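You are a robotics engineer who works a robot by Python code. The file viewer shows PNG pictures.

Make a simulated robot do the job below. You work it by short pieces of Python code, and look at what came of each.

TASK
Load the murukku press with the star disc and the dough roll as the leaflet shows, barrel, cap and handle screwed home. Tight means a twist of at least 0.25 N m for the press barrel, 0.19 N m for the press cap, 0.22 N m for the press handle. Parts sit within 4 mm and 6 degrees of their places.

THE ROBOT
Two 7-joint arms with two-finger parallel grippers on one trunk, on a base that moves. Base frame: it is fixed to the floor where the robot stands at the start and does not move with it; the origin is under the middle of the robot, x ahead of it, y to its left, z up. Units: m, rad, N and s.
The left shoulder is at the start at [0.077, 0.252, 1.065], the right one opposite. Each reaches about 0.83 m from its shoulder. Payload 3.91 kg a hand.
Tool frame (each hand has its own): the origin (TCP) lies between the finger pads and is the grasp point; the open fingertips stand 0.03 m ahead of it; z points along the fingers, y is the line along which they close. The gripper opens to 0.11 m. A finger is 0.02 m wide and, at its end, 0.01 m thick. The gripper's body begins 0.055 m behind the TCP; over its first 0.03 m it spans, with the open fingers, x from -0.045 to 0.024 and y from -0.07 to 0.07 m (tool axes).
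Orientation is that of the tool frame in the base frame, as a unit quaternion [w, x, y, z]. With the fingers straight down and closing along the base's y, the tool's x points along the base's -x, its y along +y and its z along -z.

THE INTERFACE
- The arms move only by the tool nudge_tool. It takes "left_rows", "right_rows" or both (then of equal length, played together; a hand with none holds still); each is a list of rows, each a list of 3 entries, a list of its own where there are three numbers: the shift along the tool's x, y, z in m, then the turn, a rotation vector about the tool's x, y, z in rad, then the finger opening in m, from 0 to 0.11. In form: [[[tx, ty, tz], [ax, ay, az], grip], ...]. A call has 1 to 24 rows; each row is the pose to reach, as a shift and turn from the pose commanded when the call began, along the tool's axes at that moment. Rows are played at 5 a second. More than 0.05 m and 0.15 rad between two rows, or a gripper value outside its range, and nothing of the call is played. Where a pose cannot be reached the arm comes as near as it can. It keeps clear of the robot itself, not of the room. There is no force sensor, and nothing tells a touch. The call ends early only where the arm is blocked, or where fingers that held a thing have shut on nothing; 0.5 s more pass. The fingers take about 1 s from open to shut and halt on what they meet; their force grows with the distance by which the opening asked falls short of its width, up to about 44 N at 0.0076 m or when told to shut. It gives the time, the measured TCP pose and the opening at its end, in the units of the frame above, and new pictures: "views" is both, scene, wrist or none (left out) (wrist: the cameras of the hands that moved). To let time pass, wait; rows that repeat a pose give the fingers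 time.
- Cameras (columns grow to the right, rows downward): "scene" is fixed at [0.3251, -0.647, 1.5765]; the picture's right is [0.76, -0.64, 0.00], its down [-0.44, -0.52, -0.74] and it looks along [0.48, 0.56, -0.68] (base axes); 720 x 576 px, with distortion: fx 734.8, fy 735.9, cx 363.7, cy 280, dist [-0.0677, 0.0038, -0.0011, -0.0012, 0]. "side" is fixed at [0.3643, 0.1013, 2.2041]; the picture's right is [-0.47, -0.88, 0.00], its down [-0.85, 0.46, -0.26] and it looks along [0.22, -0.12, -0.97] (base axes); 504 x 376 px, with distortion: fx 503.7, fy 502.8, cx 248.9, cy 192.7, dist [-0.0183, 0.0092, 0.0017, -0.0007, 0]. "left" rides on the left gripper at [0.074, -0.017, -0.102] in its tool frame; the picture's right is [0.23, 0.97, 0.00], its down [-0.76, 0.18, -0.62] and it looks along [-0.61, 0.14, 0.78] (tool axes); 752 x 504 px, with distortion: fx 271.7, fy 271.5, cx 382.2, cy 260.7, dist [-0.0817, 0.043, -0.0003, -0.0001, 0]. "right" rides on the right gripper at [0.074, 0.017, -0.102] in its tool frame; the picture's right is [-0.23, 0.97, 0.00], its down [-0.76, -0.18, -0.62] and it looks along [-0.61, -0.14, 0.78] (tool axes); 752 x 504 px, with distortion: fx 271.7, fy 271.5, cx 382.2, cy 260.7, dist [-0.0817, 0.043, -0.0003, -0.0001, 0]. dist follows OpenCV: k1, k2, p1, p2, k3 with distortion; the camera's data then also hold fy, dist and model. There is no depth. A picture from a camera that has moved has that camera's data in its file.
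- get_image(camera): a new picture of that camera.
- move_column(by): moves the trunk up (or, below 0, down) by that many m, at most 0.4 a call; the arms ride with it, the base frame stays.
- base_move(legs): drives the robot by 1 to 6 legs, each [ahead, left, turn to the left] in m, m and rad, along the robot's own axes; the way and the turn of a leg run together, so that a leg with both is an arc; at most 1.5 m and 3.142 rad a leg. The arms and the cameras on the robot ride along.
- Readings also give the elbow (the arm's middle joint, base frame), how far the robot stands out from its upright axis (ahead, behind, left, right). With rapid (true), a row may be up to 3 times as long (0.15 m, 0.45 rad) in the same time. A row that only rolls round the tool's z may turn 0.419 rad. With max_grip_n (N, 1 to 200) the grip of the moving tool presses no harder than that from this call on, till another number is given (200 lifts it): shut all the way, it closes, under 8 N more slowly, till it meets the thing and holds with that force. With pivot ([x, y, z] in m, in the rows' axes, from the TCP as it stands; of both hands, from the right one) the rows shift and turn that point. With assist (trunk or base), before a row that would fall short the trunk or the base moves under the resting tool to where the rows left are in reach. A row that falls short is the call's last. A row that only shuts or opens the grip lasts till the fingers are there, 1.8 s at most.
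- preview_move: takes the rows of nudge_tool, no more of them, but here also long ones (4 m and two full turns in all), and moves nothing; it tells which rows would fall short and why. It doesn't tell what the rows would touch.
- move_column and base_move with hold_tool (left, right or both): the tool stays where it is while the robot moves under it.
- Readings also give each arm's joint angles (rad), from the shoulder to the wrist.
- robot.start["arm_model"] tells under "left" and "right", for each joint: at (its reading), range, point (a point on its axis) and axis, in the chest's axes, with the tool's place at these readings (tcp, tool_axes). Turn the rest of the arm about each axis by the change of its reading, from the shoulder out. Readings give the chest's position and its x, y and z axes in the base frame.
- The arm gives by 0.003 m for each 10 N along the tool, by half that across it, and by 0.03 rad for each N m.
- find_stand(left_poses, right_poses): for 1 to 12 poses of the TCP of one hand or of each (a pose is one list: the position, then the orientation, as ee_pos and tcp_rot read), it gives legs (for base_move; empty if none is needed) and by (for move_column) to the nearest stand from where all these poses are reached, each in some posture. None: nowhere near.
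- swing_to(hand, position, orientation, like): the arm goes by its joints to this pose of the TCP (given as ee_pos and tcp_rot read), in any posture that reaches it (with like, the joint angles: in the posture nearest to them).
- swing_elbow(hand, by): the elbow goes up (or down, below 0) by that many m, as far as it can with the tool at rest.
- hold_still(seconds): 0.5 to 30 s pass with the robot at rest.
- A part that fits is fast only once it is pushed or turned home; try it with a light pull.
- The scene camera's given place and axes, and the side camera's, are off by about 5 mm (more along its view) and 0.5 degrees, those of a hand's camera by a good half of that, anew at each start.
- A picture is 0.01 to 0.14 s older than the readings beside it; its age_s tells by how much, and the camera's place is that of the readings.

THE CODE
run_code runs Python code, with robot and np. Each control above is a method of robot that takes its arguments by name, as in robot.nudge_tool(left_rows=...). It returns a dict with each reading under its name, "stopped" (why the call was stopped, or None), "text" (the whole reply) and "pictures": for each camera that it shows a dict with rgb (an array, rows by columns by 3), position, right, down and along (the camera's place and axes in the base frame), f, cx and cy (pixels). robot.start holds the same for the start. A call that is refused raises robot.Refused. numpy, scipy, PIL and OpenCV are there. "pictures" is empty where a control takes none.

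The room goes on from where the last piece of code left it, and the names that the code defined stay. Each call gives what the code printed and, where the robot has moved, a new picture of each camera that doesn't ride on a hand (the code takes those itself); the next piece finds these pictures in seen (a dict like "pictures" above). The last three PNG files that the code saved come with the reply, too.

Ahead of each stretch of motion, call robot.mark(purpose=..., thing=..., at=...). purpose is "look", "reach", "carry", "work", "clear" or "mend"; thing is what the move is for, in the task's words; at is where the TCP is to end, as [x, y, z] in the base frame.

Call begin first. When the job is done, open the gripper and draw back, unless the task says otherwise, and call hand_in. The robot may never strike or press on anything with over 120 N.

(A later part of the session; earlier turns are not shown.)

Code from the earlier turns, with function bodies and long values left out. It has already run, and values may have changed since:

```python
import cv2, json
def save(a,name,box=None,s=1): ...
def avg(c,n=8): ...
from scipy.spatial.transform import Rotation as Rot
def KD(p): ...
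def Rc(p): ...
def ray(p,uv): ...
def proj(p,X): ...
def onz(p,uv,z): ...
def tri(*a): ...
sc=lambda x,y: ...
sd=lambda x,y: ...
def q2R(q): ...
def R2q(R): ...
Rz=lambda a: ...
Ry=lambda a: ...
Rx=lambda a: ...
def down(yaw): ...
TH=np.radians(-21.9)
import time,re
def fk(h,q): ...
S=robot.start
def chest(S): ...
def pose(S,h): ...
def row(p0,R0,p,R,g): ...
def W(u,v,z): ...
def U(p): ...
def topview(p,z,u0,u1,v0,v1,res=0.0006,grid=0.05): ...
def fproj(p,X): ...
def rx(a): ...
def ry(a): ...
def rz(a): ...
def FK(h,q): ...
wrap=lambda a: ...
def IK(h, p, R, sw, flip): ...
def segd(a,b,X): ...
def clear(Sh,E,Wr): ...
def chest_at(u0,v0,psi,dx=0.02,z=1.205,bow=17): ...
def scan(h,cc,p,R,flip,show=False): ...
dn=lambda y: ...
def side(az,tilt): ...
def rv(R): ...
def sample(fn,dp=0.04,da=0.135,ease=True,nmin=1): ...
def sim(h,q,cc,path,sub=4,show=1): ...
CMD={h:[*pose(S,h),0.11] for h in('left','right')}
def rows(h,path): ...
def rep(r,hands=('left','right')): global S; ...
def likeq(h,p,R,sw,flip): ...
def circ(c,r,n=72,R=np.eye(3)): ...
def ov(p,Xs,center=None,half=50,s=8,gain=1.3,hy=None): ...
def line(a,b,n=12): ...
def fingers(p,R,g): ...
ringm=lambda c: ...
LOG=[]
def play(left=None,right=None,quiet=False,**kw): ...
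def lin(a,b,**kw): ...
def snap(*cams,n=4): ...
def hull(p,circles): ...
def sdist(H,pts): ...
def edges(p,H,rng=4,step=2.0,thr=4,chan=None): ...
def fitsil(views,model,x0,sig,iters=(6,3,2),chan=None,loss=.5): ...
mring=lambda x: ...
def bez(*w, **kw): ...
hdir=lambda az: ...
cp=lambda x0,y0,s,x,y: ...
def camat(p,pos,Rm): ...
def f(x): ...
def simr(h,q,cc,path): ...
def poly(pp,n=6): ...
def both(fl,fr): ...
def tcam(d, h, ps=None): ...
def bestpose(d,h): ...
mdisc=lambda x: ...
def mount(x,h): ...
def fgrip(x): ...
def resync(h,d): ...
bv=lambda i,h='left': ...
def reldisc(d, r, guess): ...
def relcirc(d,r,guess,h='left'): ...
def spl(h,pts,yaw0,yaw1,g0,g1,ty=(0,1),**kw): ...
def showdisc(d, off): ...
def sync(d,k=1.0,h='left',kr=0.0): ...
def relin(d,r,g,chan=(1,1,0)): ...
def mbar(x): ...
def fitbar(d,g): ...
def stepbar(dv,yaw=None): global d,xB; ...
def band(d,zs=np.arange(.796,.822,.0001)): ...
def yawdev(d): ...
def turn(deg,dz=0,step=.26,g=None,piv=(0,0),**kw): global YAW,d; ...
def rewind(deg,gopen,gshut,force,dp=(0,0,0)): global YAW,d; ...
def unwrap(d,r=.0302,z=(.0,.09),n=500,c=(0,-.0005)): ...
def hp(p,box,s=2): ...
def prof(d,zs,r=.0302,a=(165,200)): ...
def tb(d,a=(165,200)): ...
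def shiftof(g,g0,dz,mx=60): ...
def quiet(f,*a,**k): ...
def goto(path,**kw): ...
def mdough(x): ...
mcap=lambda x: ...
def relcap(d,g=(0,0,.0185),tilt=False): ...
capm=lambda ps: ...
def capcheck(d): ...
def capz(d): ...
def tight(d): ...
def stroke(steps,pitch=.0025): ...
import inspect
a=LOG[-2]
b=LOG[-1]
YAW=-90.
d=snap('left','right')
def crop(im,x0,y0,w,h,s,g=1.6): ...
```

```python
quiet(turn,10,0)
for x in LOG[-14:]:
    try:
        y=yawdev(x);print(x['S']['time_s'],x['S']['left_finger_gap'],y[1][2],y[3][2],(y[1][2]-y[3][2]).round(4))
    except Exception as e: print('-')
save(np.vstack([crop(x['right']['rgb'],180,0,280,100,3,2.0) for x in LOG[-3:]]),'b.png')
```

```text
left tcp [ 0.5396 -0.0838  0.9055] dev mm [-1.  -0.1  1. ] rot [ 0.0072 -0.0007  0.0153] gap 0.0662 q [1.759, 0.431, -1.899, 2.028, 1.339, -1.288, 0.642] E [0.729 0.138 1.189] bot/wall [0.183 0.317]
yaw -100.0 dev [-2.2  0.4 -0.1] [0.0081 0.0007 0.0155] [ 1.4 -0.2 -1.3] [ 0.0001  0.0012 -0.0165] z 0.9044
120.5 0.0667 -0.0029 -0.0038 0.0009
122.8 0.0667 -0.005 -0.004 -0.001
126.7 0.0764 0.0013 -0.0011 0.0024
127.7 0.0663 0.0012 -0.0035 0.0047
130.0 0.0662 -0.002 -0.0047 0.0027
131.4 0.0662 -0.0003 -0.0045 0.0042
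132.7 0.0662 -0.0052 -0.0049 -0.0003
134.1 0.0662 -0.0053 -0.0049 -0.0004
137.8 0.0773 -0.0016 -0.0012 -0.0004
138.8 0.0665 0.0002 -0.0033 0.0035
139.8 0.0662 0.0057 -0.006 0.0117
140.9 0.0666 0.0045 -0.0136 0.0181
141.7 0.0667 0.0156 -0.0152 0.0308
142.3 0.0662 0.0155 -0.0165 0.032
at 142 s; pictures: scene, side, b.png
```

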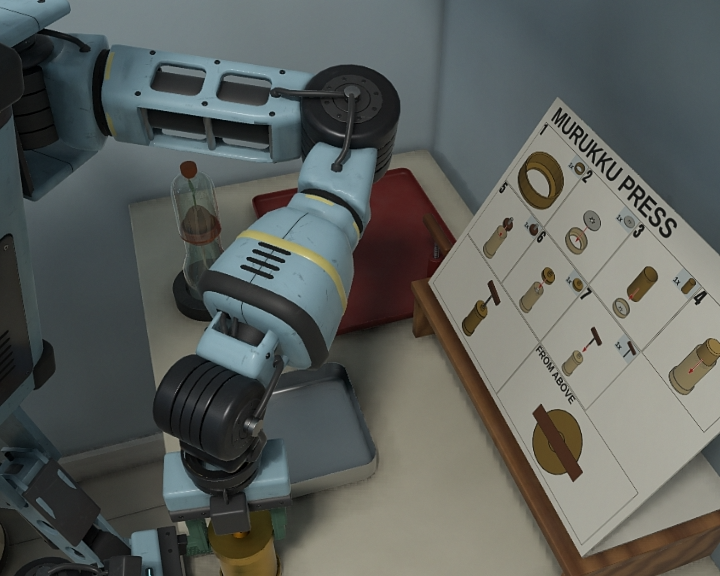

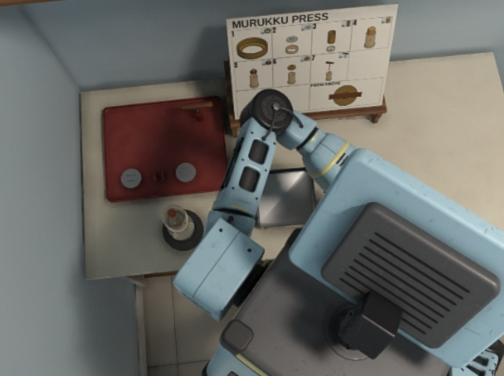

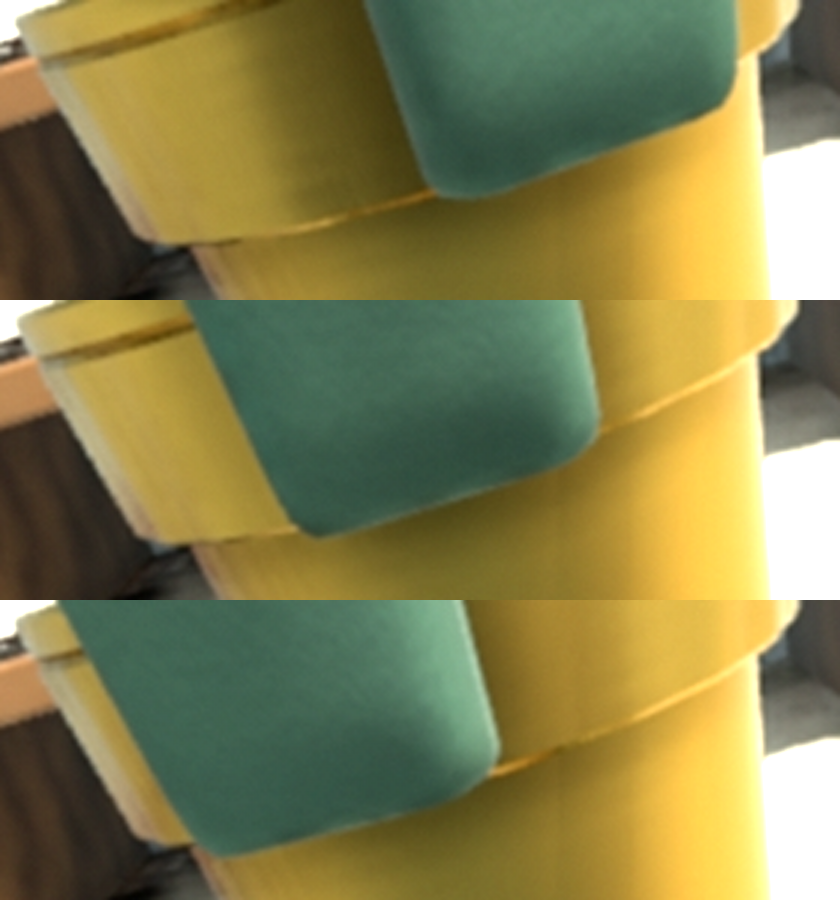

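```python
def box(c,h,yaw=0):
    R=Rot.from_euler('z',TH+np.radians(yaw)).as_matrix();L=[]
    import itertools
    for ax in range(3):
        o=[i for i in range(3) if i!=ax]
        for s1,s2 in itertools.product((-1,1),(-1,1)):
            p=np.zeros(3);p[o[0]]=s1*h[o[0]];p[o[1]]=s2*h[o[1]];q=p.copy();p[ax]=-h[ax];q[ax]=h[ax]
            L.append(line(p,q,max(4,int(h[ax]*600))))
    return np.vstack(L)@R.T+W(*c)
hu,hv=.918,.305
M=[box((hu,hv,.878),(.008,.045,.008)),line(W(hu,hv,.7845),W(hu,hv,.87),18),circ(W(hu,hv,.82),.009,20)]
sc=snap('scene','side')
ims=[ov(bv(19),M,half=60,s=6,gain=2.),ov(bv(55),M,half=60,s=6,gain=2.),ov(bv(len(LOG)-2,'right'),M,half=60,s=6,gain=2.),ov(sc['scene'],M,half=60,s=6,gain=2.)]
save(np.vstack([np.hstack(ims[:2]),np.hstack(ims[2:])]),'a.png')
save(sc['scene']['rgb'],'b.png',(520,300,660,500),5)
for i in(19,55): print(U(LOG[i]['left']['position']))
```

```text
[0.8012 0.3341 1.046 ]
[0.7701 0.3322 0.9684]
at 142 s; pictures: a.png, b.png
```

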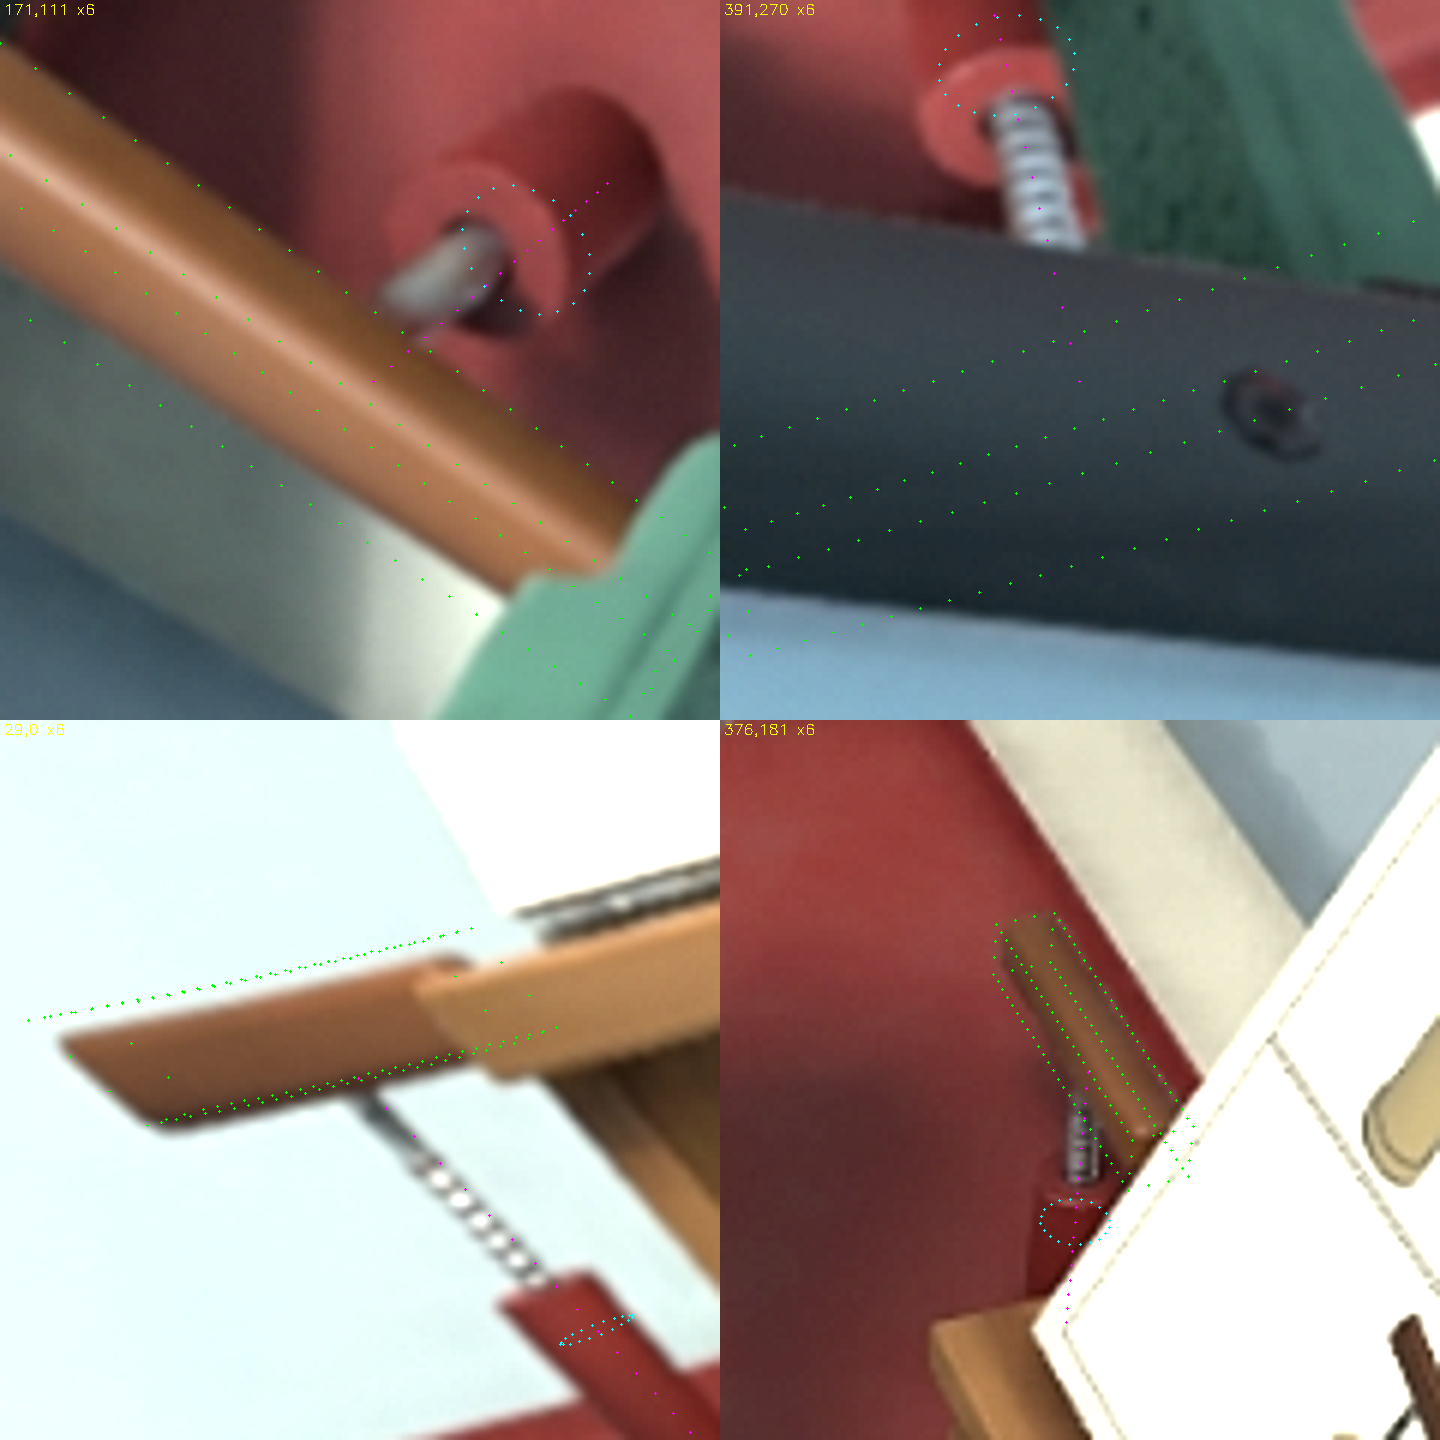

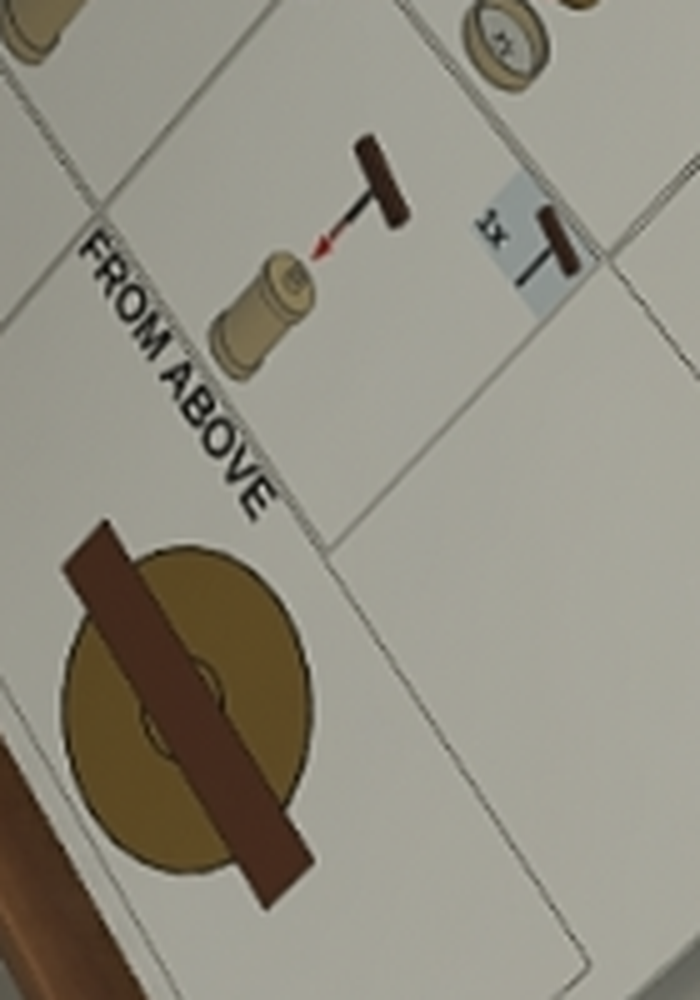

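```python
B1=tri((sc['scene'],(558,97)),(sc['side'],(226,11)));B0=tri((sc['scene'],(428,281)),(sc['side'],(234,119)))
print(U(B0[0]),B0[1],U(B1[0]),B1[1])
b0,b1=U(B0[0]),U(B1[0])
BOARD=np.array([W(*(b0+(b1-b0)*t-[0,dv,0])) for t in np.linspace(0,1,40) for dv in np.linspace(0,.4,50)])
BOT=np.vstack([circ(W(.581,.385,z),.035,16) for z in np.linspace(.8,1.025,12)])
def boxd(P,lo,hi): return np.linalg.norm(np.maximum(np.maximum(np.array(lo)-P,P-np.array(hi)),0),axis=1).min()
def handclear(path,O):
    o=[]
    for p,R,g in path:
        P=(O-p)@R
        o.append(min(boxd(P,[-.012,-g/2-.02,-.055],[.012,g/2+.02,.03]),boxd(P,[-.045,-.075,-.12],[.03,.075,-.055]),boxd(P,[-.06,-.06,-.32],[.06,.06,-.12]),boxd(P,[.03,-.045,-.15],[.1,.01,-.085])))
    return np.round(o,3)
keep=list(CMD['left'])
p0=CMD['left'][0]
pre=[(p0,dn(-100),.08),(p0+[0,0,.02],dn(-100),.08),(p0+[0,0,.045],dn(-100),.08)]
CMD['left']=list(pre[-1])
path=spl('left',[(.545,-.075,.99),(.64,.12,1.0),(.74,.33,.98),(.918,.312,.99),(.918,.307,.925)],-100,-90,.08,.045,ty=(.1,.7))
CMD['left']=keep
print(len(path),handclear(path,BOARD),handclear(path,BOT))
print(simr('left',S['left_joint angles'],chest(S),pre+path))
print(robot.preview_move(left_rows=rows('left',pre+path+[(W(.918,.307,.885),dn(-90),.045)]))['text'])
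```

```text
[0.8646 0.2085 0.8844] [0.0008, 0.0008] [1.0233 0.2043 1.1489] [0.0086, 0.0086]
16 [0.261 0.247 0.233 0.217 0.201 0.183 0.165 0.145 0.125 0.102 0.083 0.067 0.051 0.054 0.043 0.041] [0.321 0.286 0.251 0.217 0.184 0.155 0.129 0.112 0.104 0.108 0.123 0.136 0.16  0.193 0.225 0.232]
Traceback (most recent call last):
  File "code81", line 20, in <module>
    print(simr('left',S['left_joint angles'],chest(S),pre+path))
          ~~~~^^^^^^^^^^^^^^^^^^^^^^^^^^^^^^^^^^^^^^^^^^^^^^^^^
  File "code19", line 8, in simr
    q=sim(h,q,cc,[ps],show=0);f=FK(h,q);b,w=clear(*[C@x+c for x in f[2:5]])
  File "code10", line 22, in sim
    Sh,E,Wr=[C@x+c for x in f[2:5]];b,w=clear(Sh,E,Wr)
                                        ~~~~~^^^^^^^^^
  File "code8", line 36, in clear
    b=min((segd(Sh,E,BOT)-BR).min()-.065,(segd(E,Wr,BOT)-BR).min()-.07)
           ~~~~~~~~~~~~~~^~~
ValueError: operands could not be broadcast together with shapes (192,) (5,)
at 142 s; pictures: none, as the robot has not moved
```

```python
import linecache
BOTP=BOT
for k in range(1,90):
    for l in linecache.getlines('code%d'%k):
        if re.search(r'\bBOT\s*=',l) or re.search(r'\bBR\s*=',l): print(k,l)
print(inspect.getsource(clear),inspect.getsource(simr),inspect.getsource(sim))
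# which globals do helpers use?
import types
used=set()
def names(c):
    s=set(c.co_names)
    for k in c.co_consts:
        if isinstance(k,types.CodeType): s|=names(k)
    return s
for n,f in list(globals().items()):
    if isinstance(f,types.FunctionType) and f.__code__.co_filename.startswith('code'): used|=names(f.__code__)
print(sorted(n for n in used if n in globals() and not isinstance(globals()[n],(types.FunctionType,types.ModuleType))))
```

```text
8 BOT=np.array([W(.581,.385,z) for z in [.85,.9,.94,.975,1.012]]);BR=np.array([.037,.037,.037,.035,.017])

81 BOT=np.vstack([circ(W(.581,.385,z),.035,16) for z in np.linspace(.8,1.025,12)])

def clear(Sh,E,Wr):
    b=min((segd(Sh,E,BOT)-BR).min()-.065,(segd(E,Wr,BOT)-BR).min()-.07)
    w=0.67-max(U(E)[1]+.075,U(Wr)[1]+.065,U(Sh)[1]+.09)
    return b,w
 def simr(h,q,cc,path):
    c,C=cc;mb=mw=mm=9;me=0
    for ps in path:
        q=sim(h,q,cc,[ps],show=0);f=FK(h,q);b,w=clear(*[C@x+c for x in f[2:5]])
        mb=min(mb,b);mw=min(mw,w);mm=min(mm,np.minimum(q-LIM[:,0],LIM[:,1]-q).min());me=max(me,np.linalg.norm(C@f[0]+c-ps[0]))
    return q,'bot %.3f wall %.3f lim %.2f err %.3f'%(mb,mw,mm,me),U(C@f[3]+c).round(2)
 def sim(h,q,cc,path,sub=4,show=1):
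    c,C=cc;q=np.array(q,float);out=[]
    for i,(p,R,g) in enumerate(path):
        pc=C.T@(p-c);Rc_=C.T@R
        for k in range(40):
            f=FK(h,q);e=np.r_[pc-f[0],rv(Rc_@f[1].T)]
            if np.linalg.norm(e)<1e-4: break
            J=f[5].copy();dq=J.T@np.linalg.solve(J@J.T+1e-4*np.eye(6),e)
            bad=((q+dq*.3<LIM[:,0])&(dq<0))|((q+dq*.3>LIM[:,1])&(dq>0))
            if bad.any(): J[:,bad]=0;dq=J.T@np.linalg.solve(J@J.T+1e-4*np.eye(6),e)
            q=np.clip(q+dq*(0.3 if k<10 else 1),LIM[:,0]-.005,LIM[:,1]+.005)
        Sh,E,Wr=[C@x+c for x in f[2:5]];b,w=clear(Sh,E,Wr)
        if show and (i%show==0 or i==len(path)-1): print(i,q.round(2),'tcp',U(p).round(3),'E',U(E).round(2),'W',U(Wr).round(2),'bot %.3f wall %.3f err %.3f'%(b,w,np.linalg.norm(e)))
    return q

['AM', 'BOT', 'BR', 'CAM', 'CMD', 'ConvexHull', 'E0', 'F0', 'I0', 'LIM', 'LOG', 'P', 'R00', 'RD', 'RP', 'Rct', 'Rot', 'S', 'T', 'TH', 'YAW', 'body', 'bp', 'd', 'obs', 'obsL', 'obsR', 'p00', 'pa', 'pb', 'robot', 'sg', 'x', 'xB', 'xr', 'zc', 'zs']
at 142 s; pictures: none, as the robot has not moved
```

```python
BOT=np.array([W(.581,.385,z) for z in [.85,.9,.94,.975,1.012]])
print(simr('left',S['left_joint angles'],chest(S),pre+path))
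t2=robot.preview_move(left_rows=rows('left',pre+path+[(W(.918,.307,.885),dn(-90),.045)]))['text'];print(t2)
assert t2.startswith('every')
robot.mark(purpose='clear',thing='press cap',at=list(pre[0][0]))
quiet(play,left=pre[:1]);d=snap('left','right');print(*yawdev(d));iCap=len(LOG)-1
robot.mark(purpose='reach',thing='press handle',at=list(W(.918,.307,.885)))
goto(pre[1:]+path);YAW=-90.
d=snap('left','right','scene');iH0=len(LOG)-1
M=[box((.918,.307,.876),(.008,.045,.008)),line(W(.918,.307,.7845),W(.918,.307,.87),18),circ(W(.918,.307,.828),.011,20)]
save(ov(bv(iH0),M,half=150,s=4,gain=1.5),'a.png');save(np.hstack([d['left']['rgb'],d['right']['rgb']]),'b.png')
```

```text
(array([ 1.931 ,  1.4941, -2.001 ,  1.4841,  1.6088, -1.2299, -0.8599]), 'bot 0.125 wall 0.072 lim 0.08 err 0.000', array([0.68, 0.47, 1.22]))
every row is in reach
left tcp [ 0.5397 -0.0838  0.9054] dev mm [-0.9 -0.1  0.9] rot [ 0.0044 -0.001  -0.0018] gap 0.0799 q [1.761, 0.431, -1.899, 2.028, 1.339, -1.286, 0.625] E [0.729 0.138 1.189] bot/wall [0.183 0.317]
snap 78 left cam in read [ 0.0729 -0.0187 -0.1016] in cmd [ 0.0722 -0.0195 -0.1028] in fk [ 0.0735 -0.017  -0.102 ]
snap 78 right cam in read [ 0.0742  0.0164 -0.1048] in cmd [ 0.0736  0.0169 -0.1015] in fk [ 0.0745  0.016  -0.1029]
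[-2.2  0.   0.2] [ 0.0073  0.0001 -0.0017] [ 1.7 -0.5 -1. ] [-0.001   0.0014 -0.0007]
18 [ 1.93  1.49 -2.    1.48  1.61 -1.23 -0.86] bot 0.125 wall 0.072 lim 0.08 err 0.000 [0.68 0.47 1.22]
left tcp [0.9171 0.3043 0.9246] dev mm [-0.9 -2.7 -0.4] rot [ 0.0017 -0.0011 -0.0048] gap 0.0449 q [1.897, 1.494, -1.97, 1.492, 1.602, -1.23, -0.855] E [0.676 0.477 1.218] bot/wall [0.126 0.121]
snap 79 left cam in read [ 0.0742 -0.0169 -0.1034] in cmd [ 0.0715 -0.0176 -0.1031] in fk [ 0.0726 -0.0171 -0.1031]
snap 79 right cam in read [ 0.0743  0.0164 -0.1049] in cmd [ 0.0736  0.0172 -0.1014] in fk [ 0.0745  0.0169 -0.1042]
at 147 s; pictures: scene, side, a.png, b.png
```

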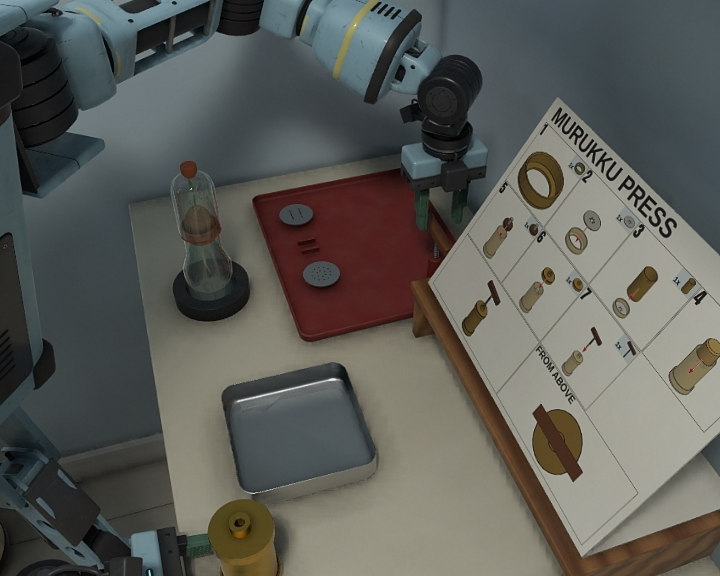

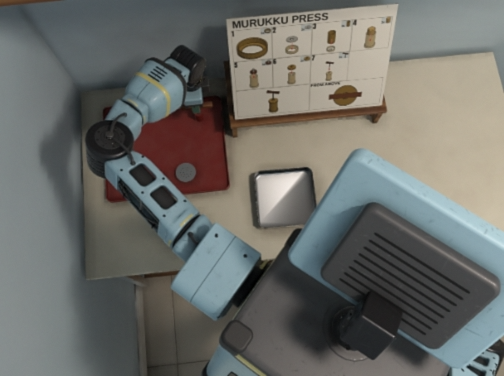

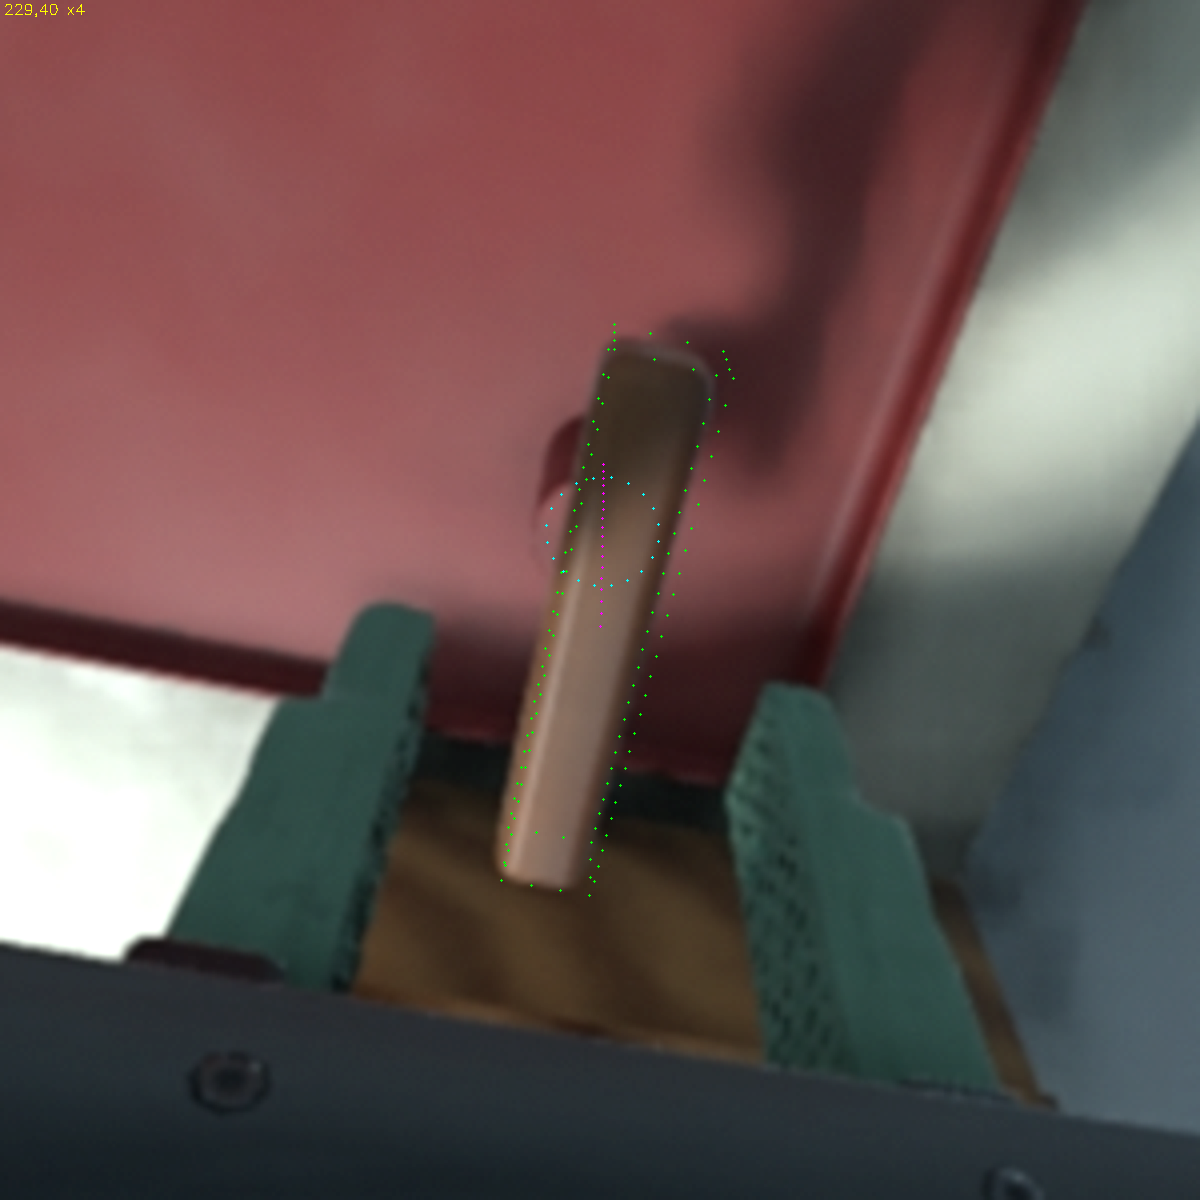

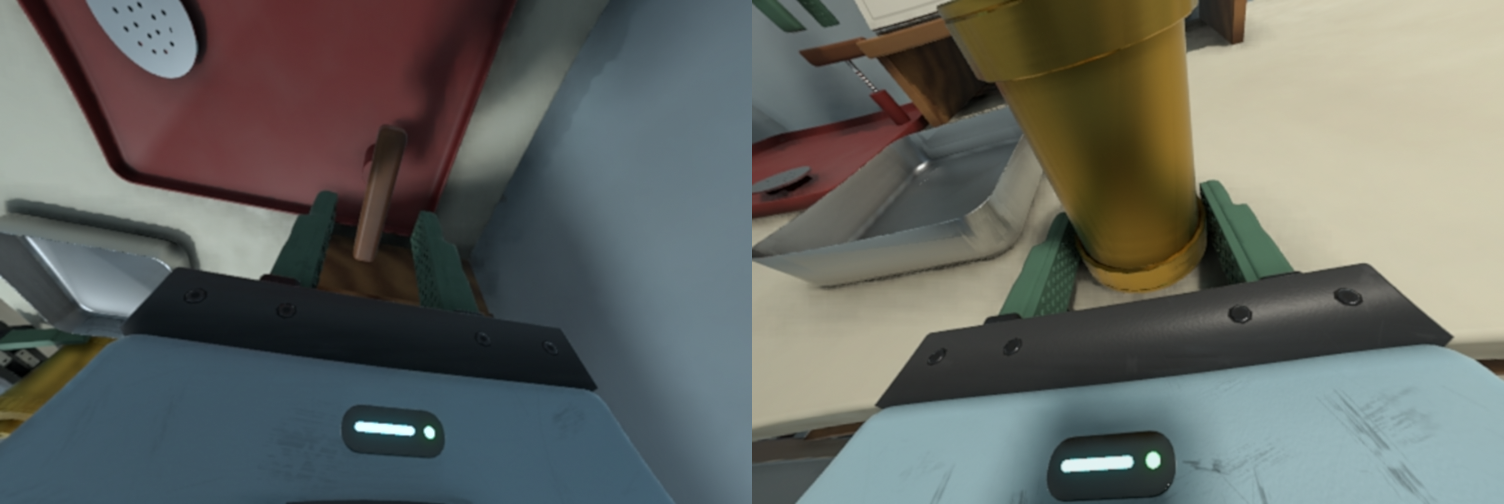

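```python
import itertools
_sp=np.array([[np.cos(a)*np.cos(e),np.sin(a)*np.cos(e),np.sin(e)] for a in np.linspace(0,2*np.pi,16,endpoint=False) for e in np.linspace(-np.pi/2,np.pi/2,9)])
def rbox(h,r=.003): return np.vstack([_sp*r+np.array(s)*(np.array(h)-r) for s in itertools.product((-1,1),repeat=3)])
mbar=lambda x:[rbox((x[3],x[4],x[5]))@Rot.from_euler('z',TH+x[6]).as_matrix().T+W(*x[:3])]
xb_,E_,m_=fitsil([bv(iH0)],mbar,[.917,.306,.876,.008,.045,.008,0],[.1,.1,1e-5,.01,.01,1e-5,1]);print(xb_,m_)
ims=[];idx=[]
for i,x_ in enumerate(LOG):
    if 'left' in x_ and 'CMD' in x_:
        try: c_=bv(i)
        except Exception: continue
        X=W(.917,.306,.876)
        if (X-c_['position'])@c_['along']<.3*np.linalg.norm(X-c_['position']): continue
        uv=fproj(c_,X[None])[0]
        if 30<uv[0]<720 and 20<uv[1]<330 and np.linalg.norm(X-c_['position'])<.36:
            idx.append(i);im=ov(c_,[box(xb_[:3],xb_[3:6],np.degrees(xb_[6]))],half=100,s=2,gain=1.8);cv2.putText(im,str(i),(5,50),0,1,(255,255,255),2);ims.append(im)
print(idx)
while len(ims)%4: ims.append(ims[0]*0)
save(np.vstack([np.hstack(ims[i:i+4]) for i in range(0,len(ims),4)]),'a.png')
```

```text
[ 0.915   0.3063  0.876   0.0065  0.0452  0.008  -0.0096] 0.2702668086196809
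[19, 20, 21, 79]
at 147 s; pictures: a.png
```

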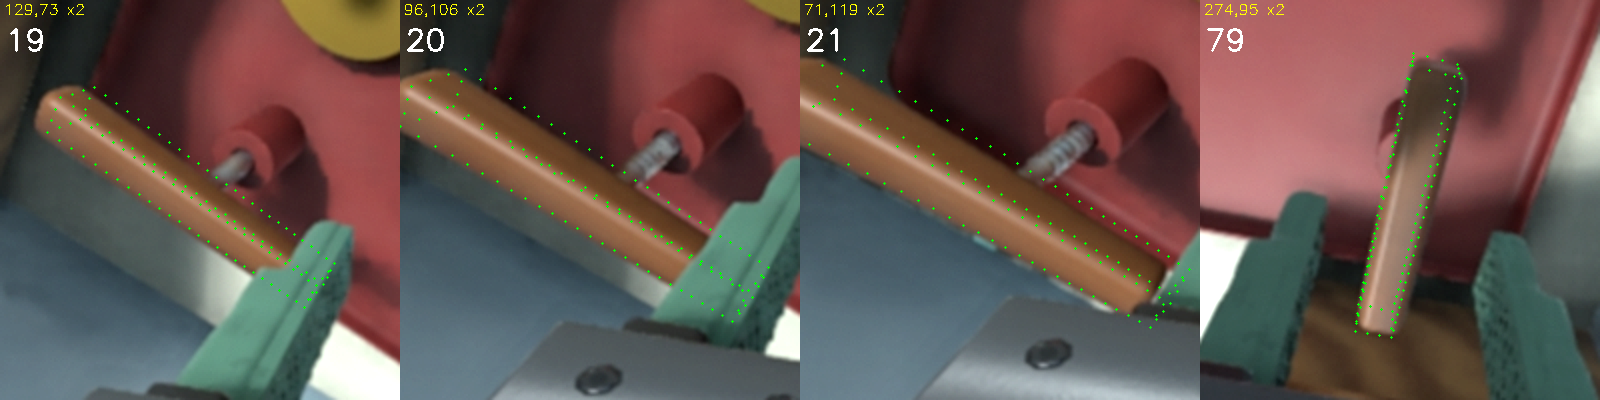

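```python
bp_=bestpose(d,'left');print(U(bp_[0]))
F_=fingers(bp_[0],bp_[1],.045);Bx=box((.9157,.3063,.876),(.0075,.045,.008),-.4)
save(np.hstack([ov(bv(iH0,'right'),[F_,Bx],center=(70,45),half=65,hy=45,s=9,gain=1.8)]),'a.png')
save(np.hstack([ov(d['scene'],[F_,Bx],half=45,hy=45,s=10,gain=2.2),ov(bv(iH0),[Bx],half=40,hy=75,s=6,gain=1.6)]),'b.png')
save(np.hstack([ov(bv(i),[box((.917,.310,.876),(.0075,.045,.008),-.4),circ(W(.917,.310,.828),.011,20),circ(W(.917,.310,.7845),.011,20)],half=130,hy=100,s=3,gain=1.8) for i in(19,21)]),'c.png')
```

```text
[0.917  0.3052 0.9249]
at 147 s; pictures: a.png, b.png, c.png
```

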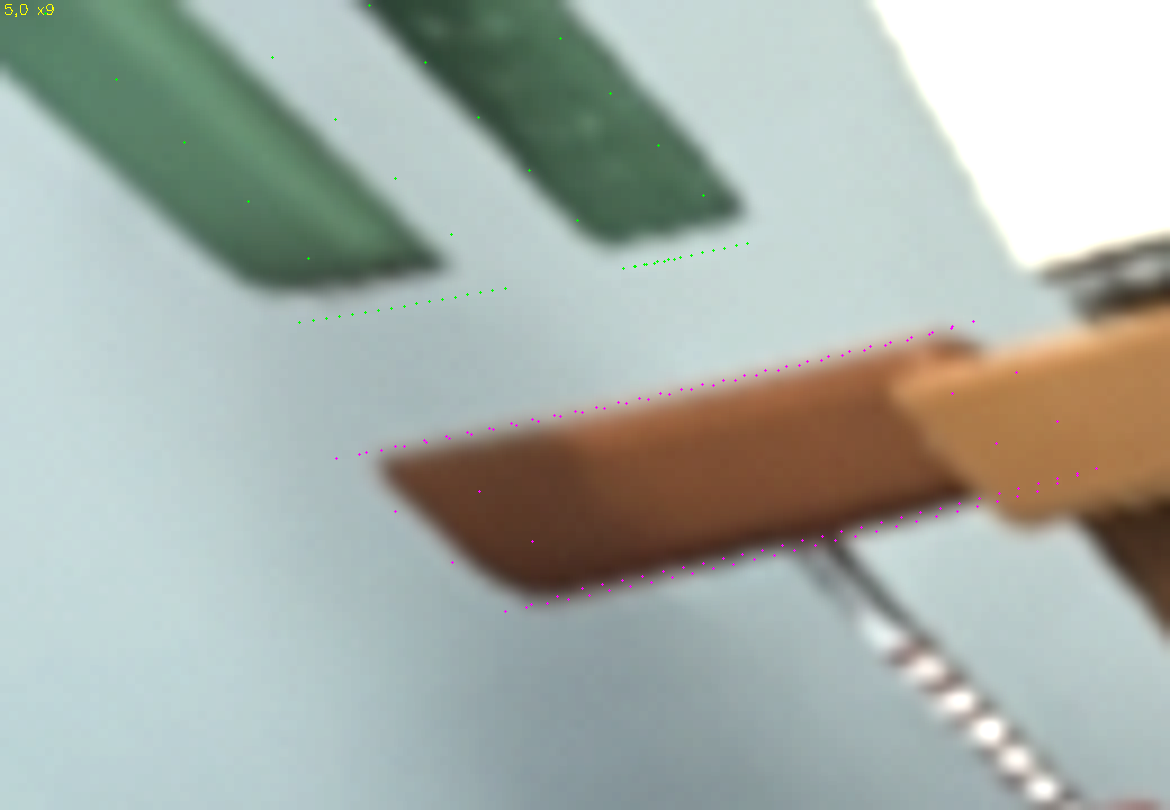

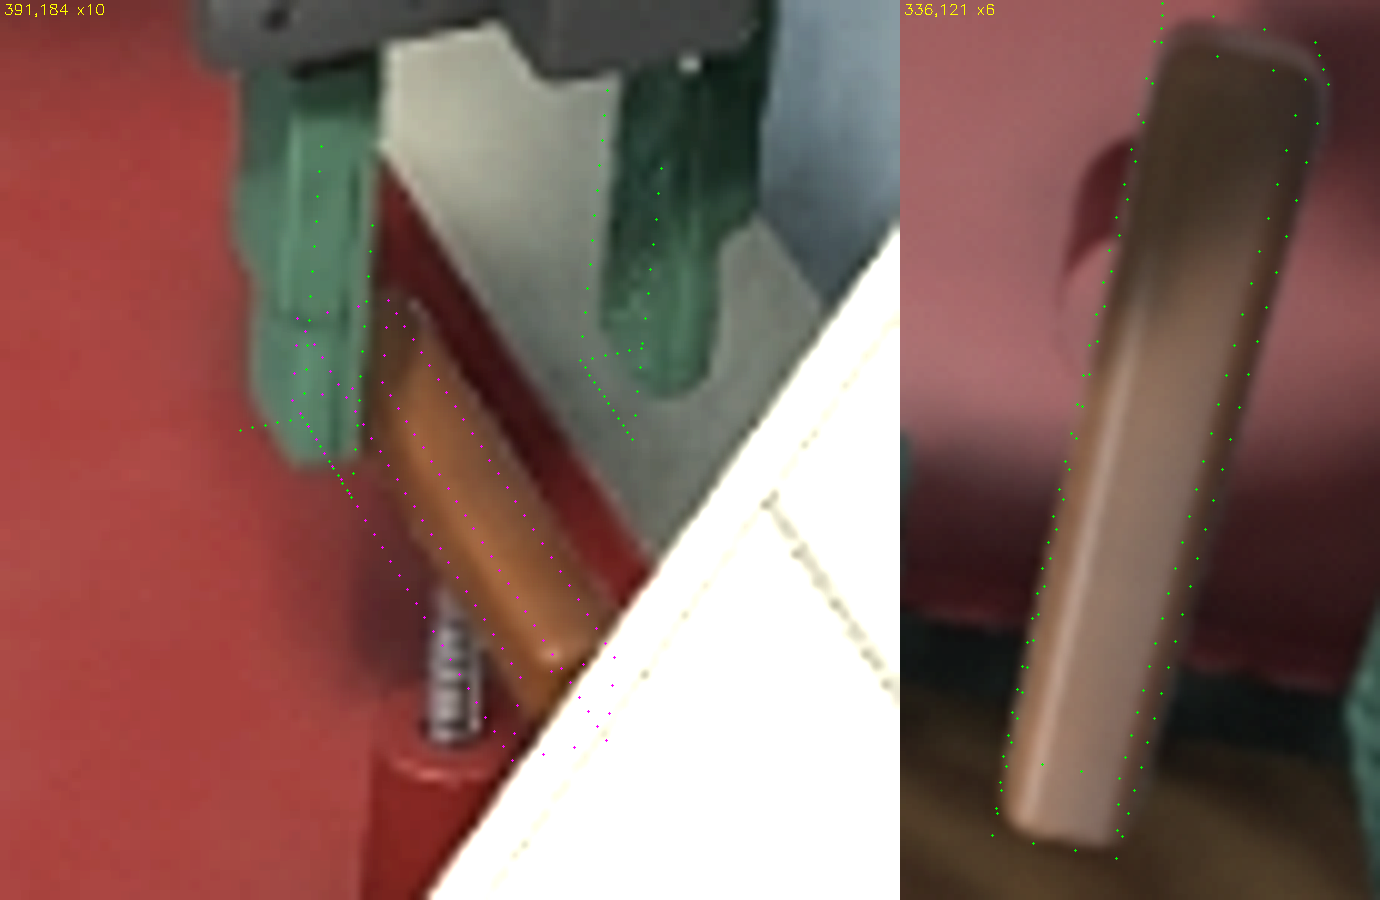

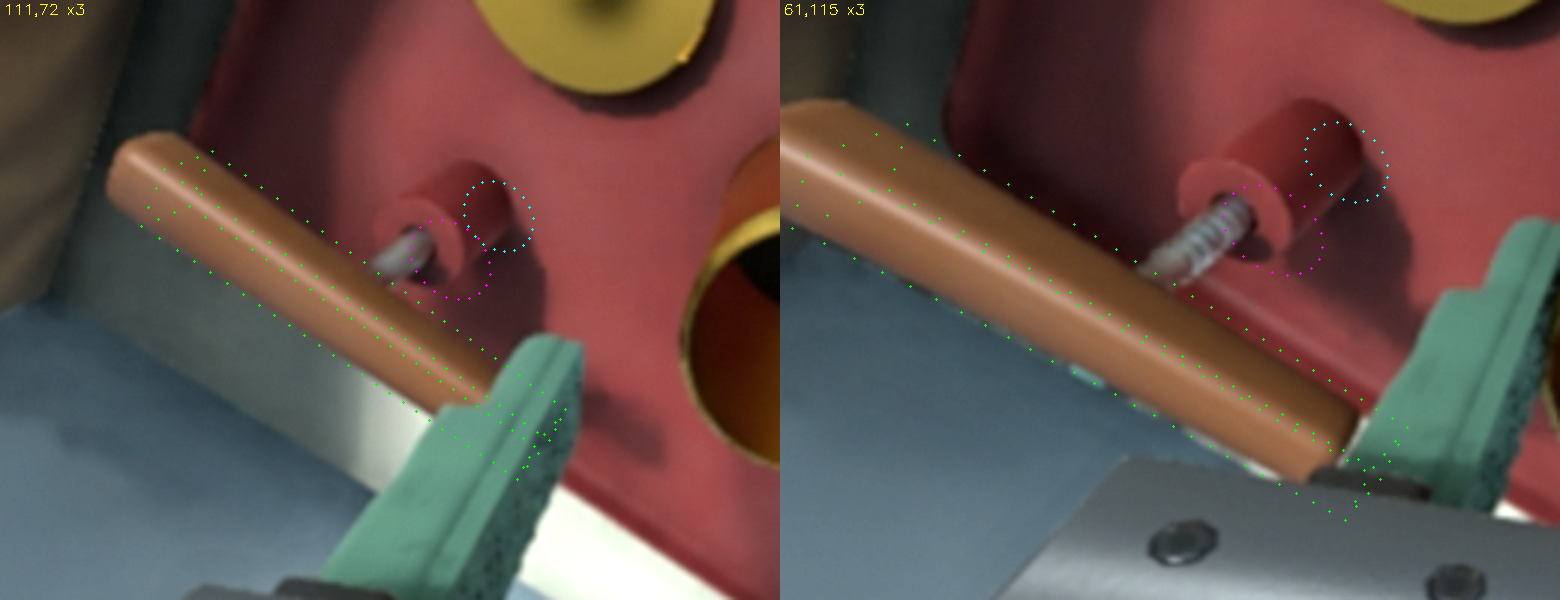

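```python
p0=CMD['left'][0];R9=dn(-90)
pg=p0+W(-.001,-.0005,-.0345)
robot.mark(purpose='reach',thing='press handle',at=list(pg))
quiet(play,left=[(p0+(pg-p0)*.6,R9,.037),(pg,R9,.032)])
d=snap('left','right','scene');print(U(bestpose(d,'left')[0]))
xb_,E_,m_=fitsil([bv(len(LOG)-1)],mbar,[.9157,.3055,.875,.0075,.045,.008,-.007],[.1,.1,.1,.0002,1e-5,1e-5,1]);print(xb_,m_)
bp_=bestpose(d,'left');F_=fingers(bp_[0],bp_[1],.032);Bx=box(xb_[:3],(.0075,.045,.008),np.degrees(xb_[6]))
save(np.hstack([ov(bv(len(LOG)-1,'right'),[F_,Bx,line(bp_[0],bp_[0]+bp_[1][:,2]*.08,30)],center=(70,45),half=65,hy=45,s=8,gain=1.8),ov(bv(len(LOG)-1),[Bx],half=60,hy=90,s=4,gain=1.6)]),'a.png')
```

```text
left tcp [0.9166 0.3049 0.893 ] dev mm [-0.4 -1.6  2.5] rot [ 0.0039  0.0022 -0.0048] gap 0.033 q [1.822, 1.457, -1.995, 1.452, 1.623, -1.134, -0.862] E [0.686 0.465 1.211] bot/wall [0.123 0.13 ]
snap 80 left cam in read [ 0.0733 -0.0161 -0.1018] in cmd [ 0.0714 -0.0159 -0.1046] in fk [ 0.0717 -0.0161 -0.1025]
snap 80 right cam in read [ 0.0742  0.0164 -0.1049] in cmd [ 0.0736  0.0171 -0.1014] in fk [ 0.0747  0.0167 -0.1044]
[0.917  0.3054 0.8925]
[ 0.9158  0.3065  0.8763  0.0066  0.045   0.008  -0.0085] 0.307184894985312
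at 148 s; pictures: scene, side, a.png
```

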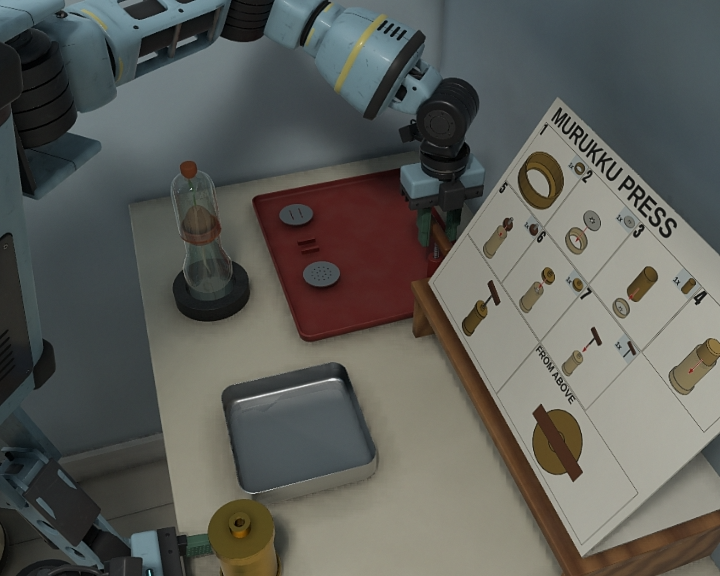

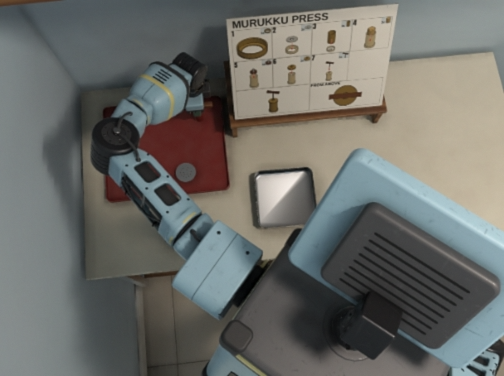

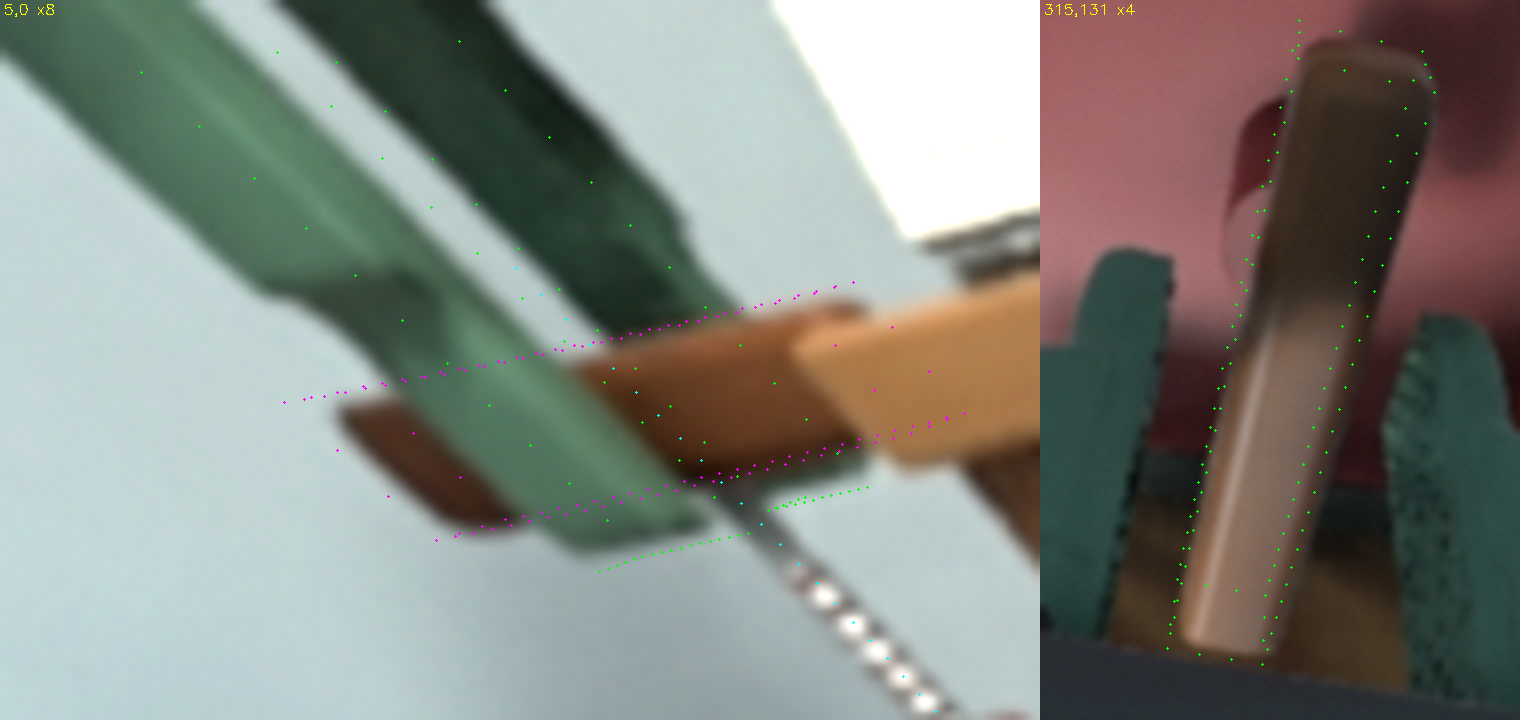

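```python
quiet(play,left=[(pg,R9,0.)],max_grip_n=28);print(S['left_finger_gap'])
d=snap('left','right','scene');iH1=len(LOG)-1;print(*yawdev(d))
robot.mark(purpose='carry',thing='press handle',at=list(W(.538,-.0825,1.0)))
quiet(play,left=[(pg+[0,0,z],R9,0.) for z in(.008,.02,.034,.048,.062)])
d=snap('left','right','scene');iH2=len(LOG)-1;print(*yawdev(d))
bp_=bestpose(d,'left');ax_=np.array([bp_[0]+bp_[1][:,2]*z for z in np.arange(0,.121,.01)])
save(np.hstack([ov(bv(iH2,'right'),[ax_],center=(80,55),half=65,hy=55,s=7,gain=1.8),ov(d['scene'],[ax_],half=45,hy=55,s=7,gain=2.2)]),'a.png')
save(np.hstack([ov(bv(i),[ax_],center=(375,220),half=70,hy=100,s=4,gain=1.6) for i in(iH1,iH2)]),'b.png')
```

```text
left tcp [0.9165 0.3065 0.8931] dev mm [-0.5 -0.   2.6] rot [ 0.0022 -0.0039 -0.0065] gap 0.0151 q [1.822, 1.463, -1.991, 1.461, 1.614, -1.129, -0.859] E [0.686 0.465 1.212] bot/wall [0.123 0.128]
0.0151
snap 81 left cam in read [ 0.0732 -0.0164 -0.1022] in cmd [ 0.0731 -0.0168 -0.1049] in fk [ 0.0731 -0.0164 -0.1021]
snap 81 right cam in read [ 0.0742  0.0164 -0.1049] in cmd [ 0.0736  0.017  -0.1014] in fk [ 0.0747  0.0167 -0.1044]
[-0.2 -0.   2.5] [ 0.0031 -0.0051 -0.0067] [ 2.2 -0.6 -1.2] [-0.0008  0.0018 -0.0025]
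left tcp [0.9144 0.3062 0.9542] dev mm [-2.6 -0.3  1.7] rot [ 0.0022 -0.0039 -0.0048] gap 0.0151 q [1.906, 1.534, -1.881, 1.539, 1.576, -1.321, -0.841] E [0.671 0.481 1.219] bot/wall [0.128 0.111]
snap 82 left cam in read [ 0.0735 -0.0189 -0.1025] in cmd [ 0.0731 -0.0216 -0.1043] in fk [ 0.0726 -0.0188 -0.1022]
snap 82 right cam in read [ 0.0742  0.0164 -0.1049] in cmd [ 0.0736  0.017  -0.1014] in fk [ 0.0747  0.0166 -0.1043]
[-3.2  0.   1.8] [ 0.0021 -0.0052 -0.0049] [ 2.2 -0.6 -1.2] [-0.0008  0.0018 -0.0025]
at 151 s; pictures: scene, side, a.png, b.png
```

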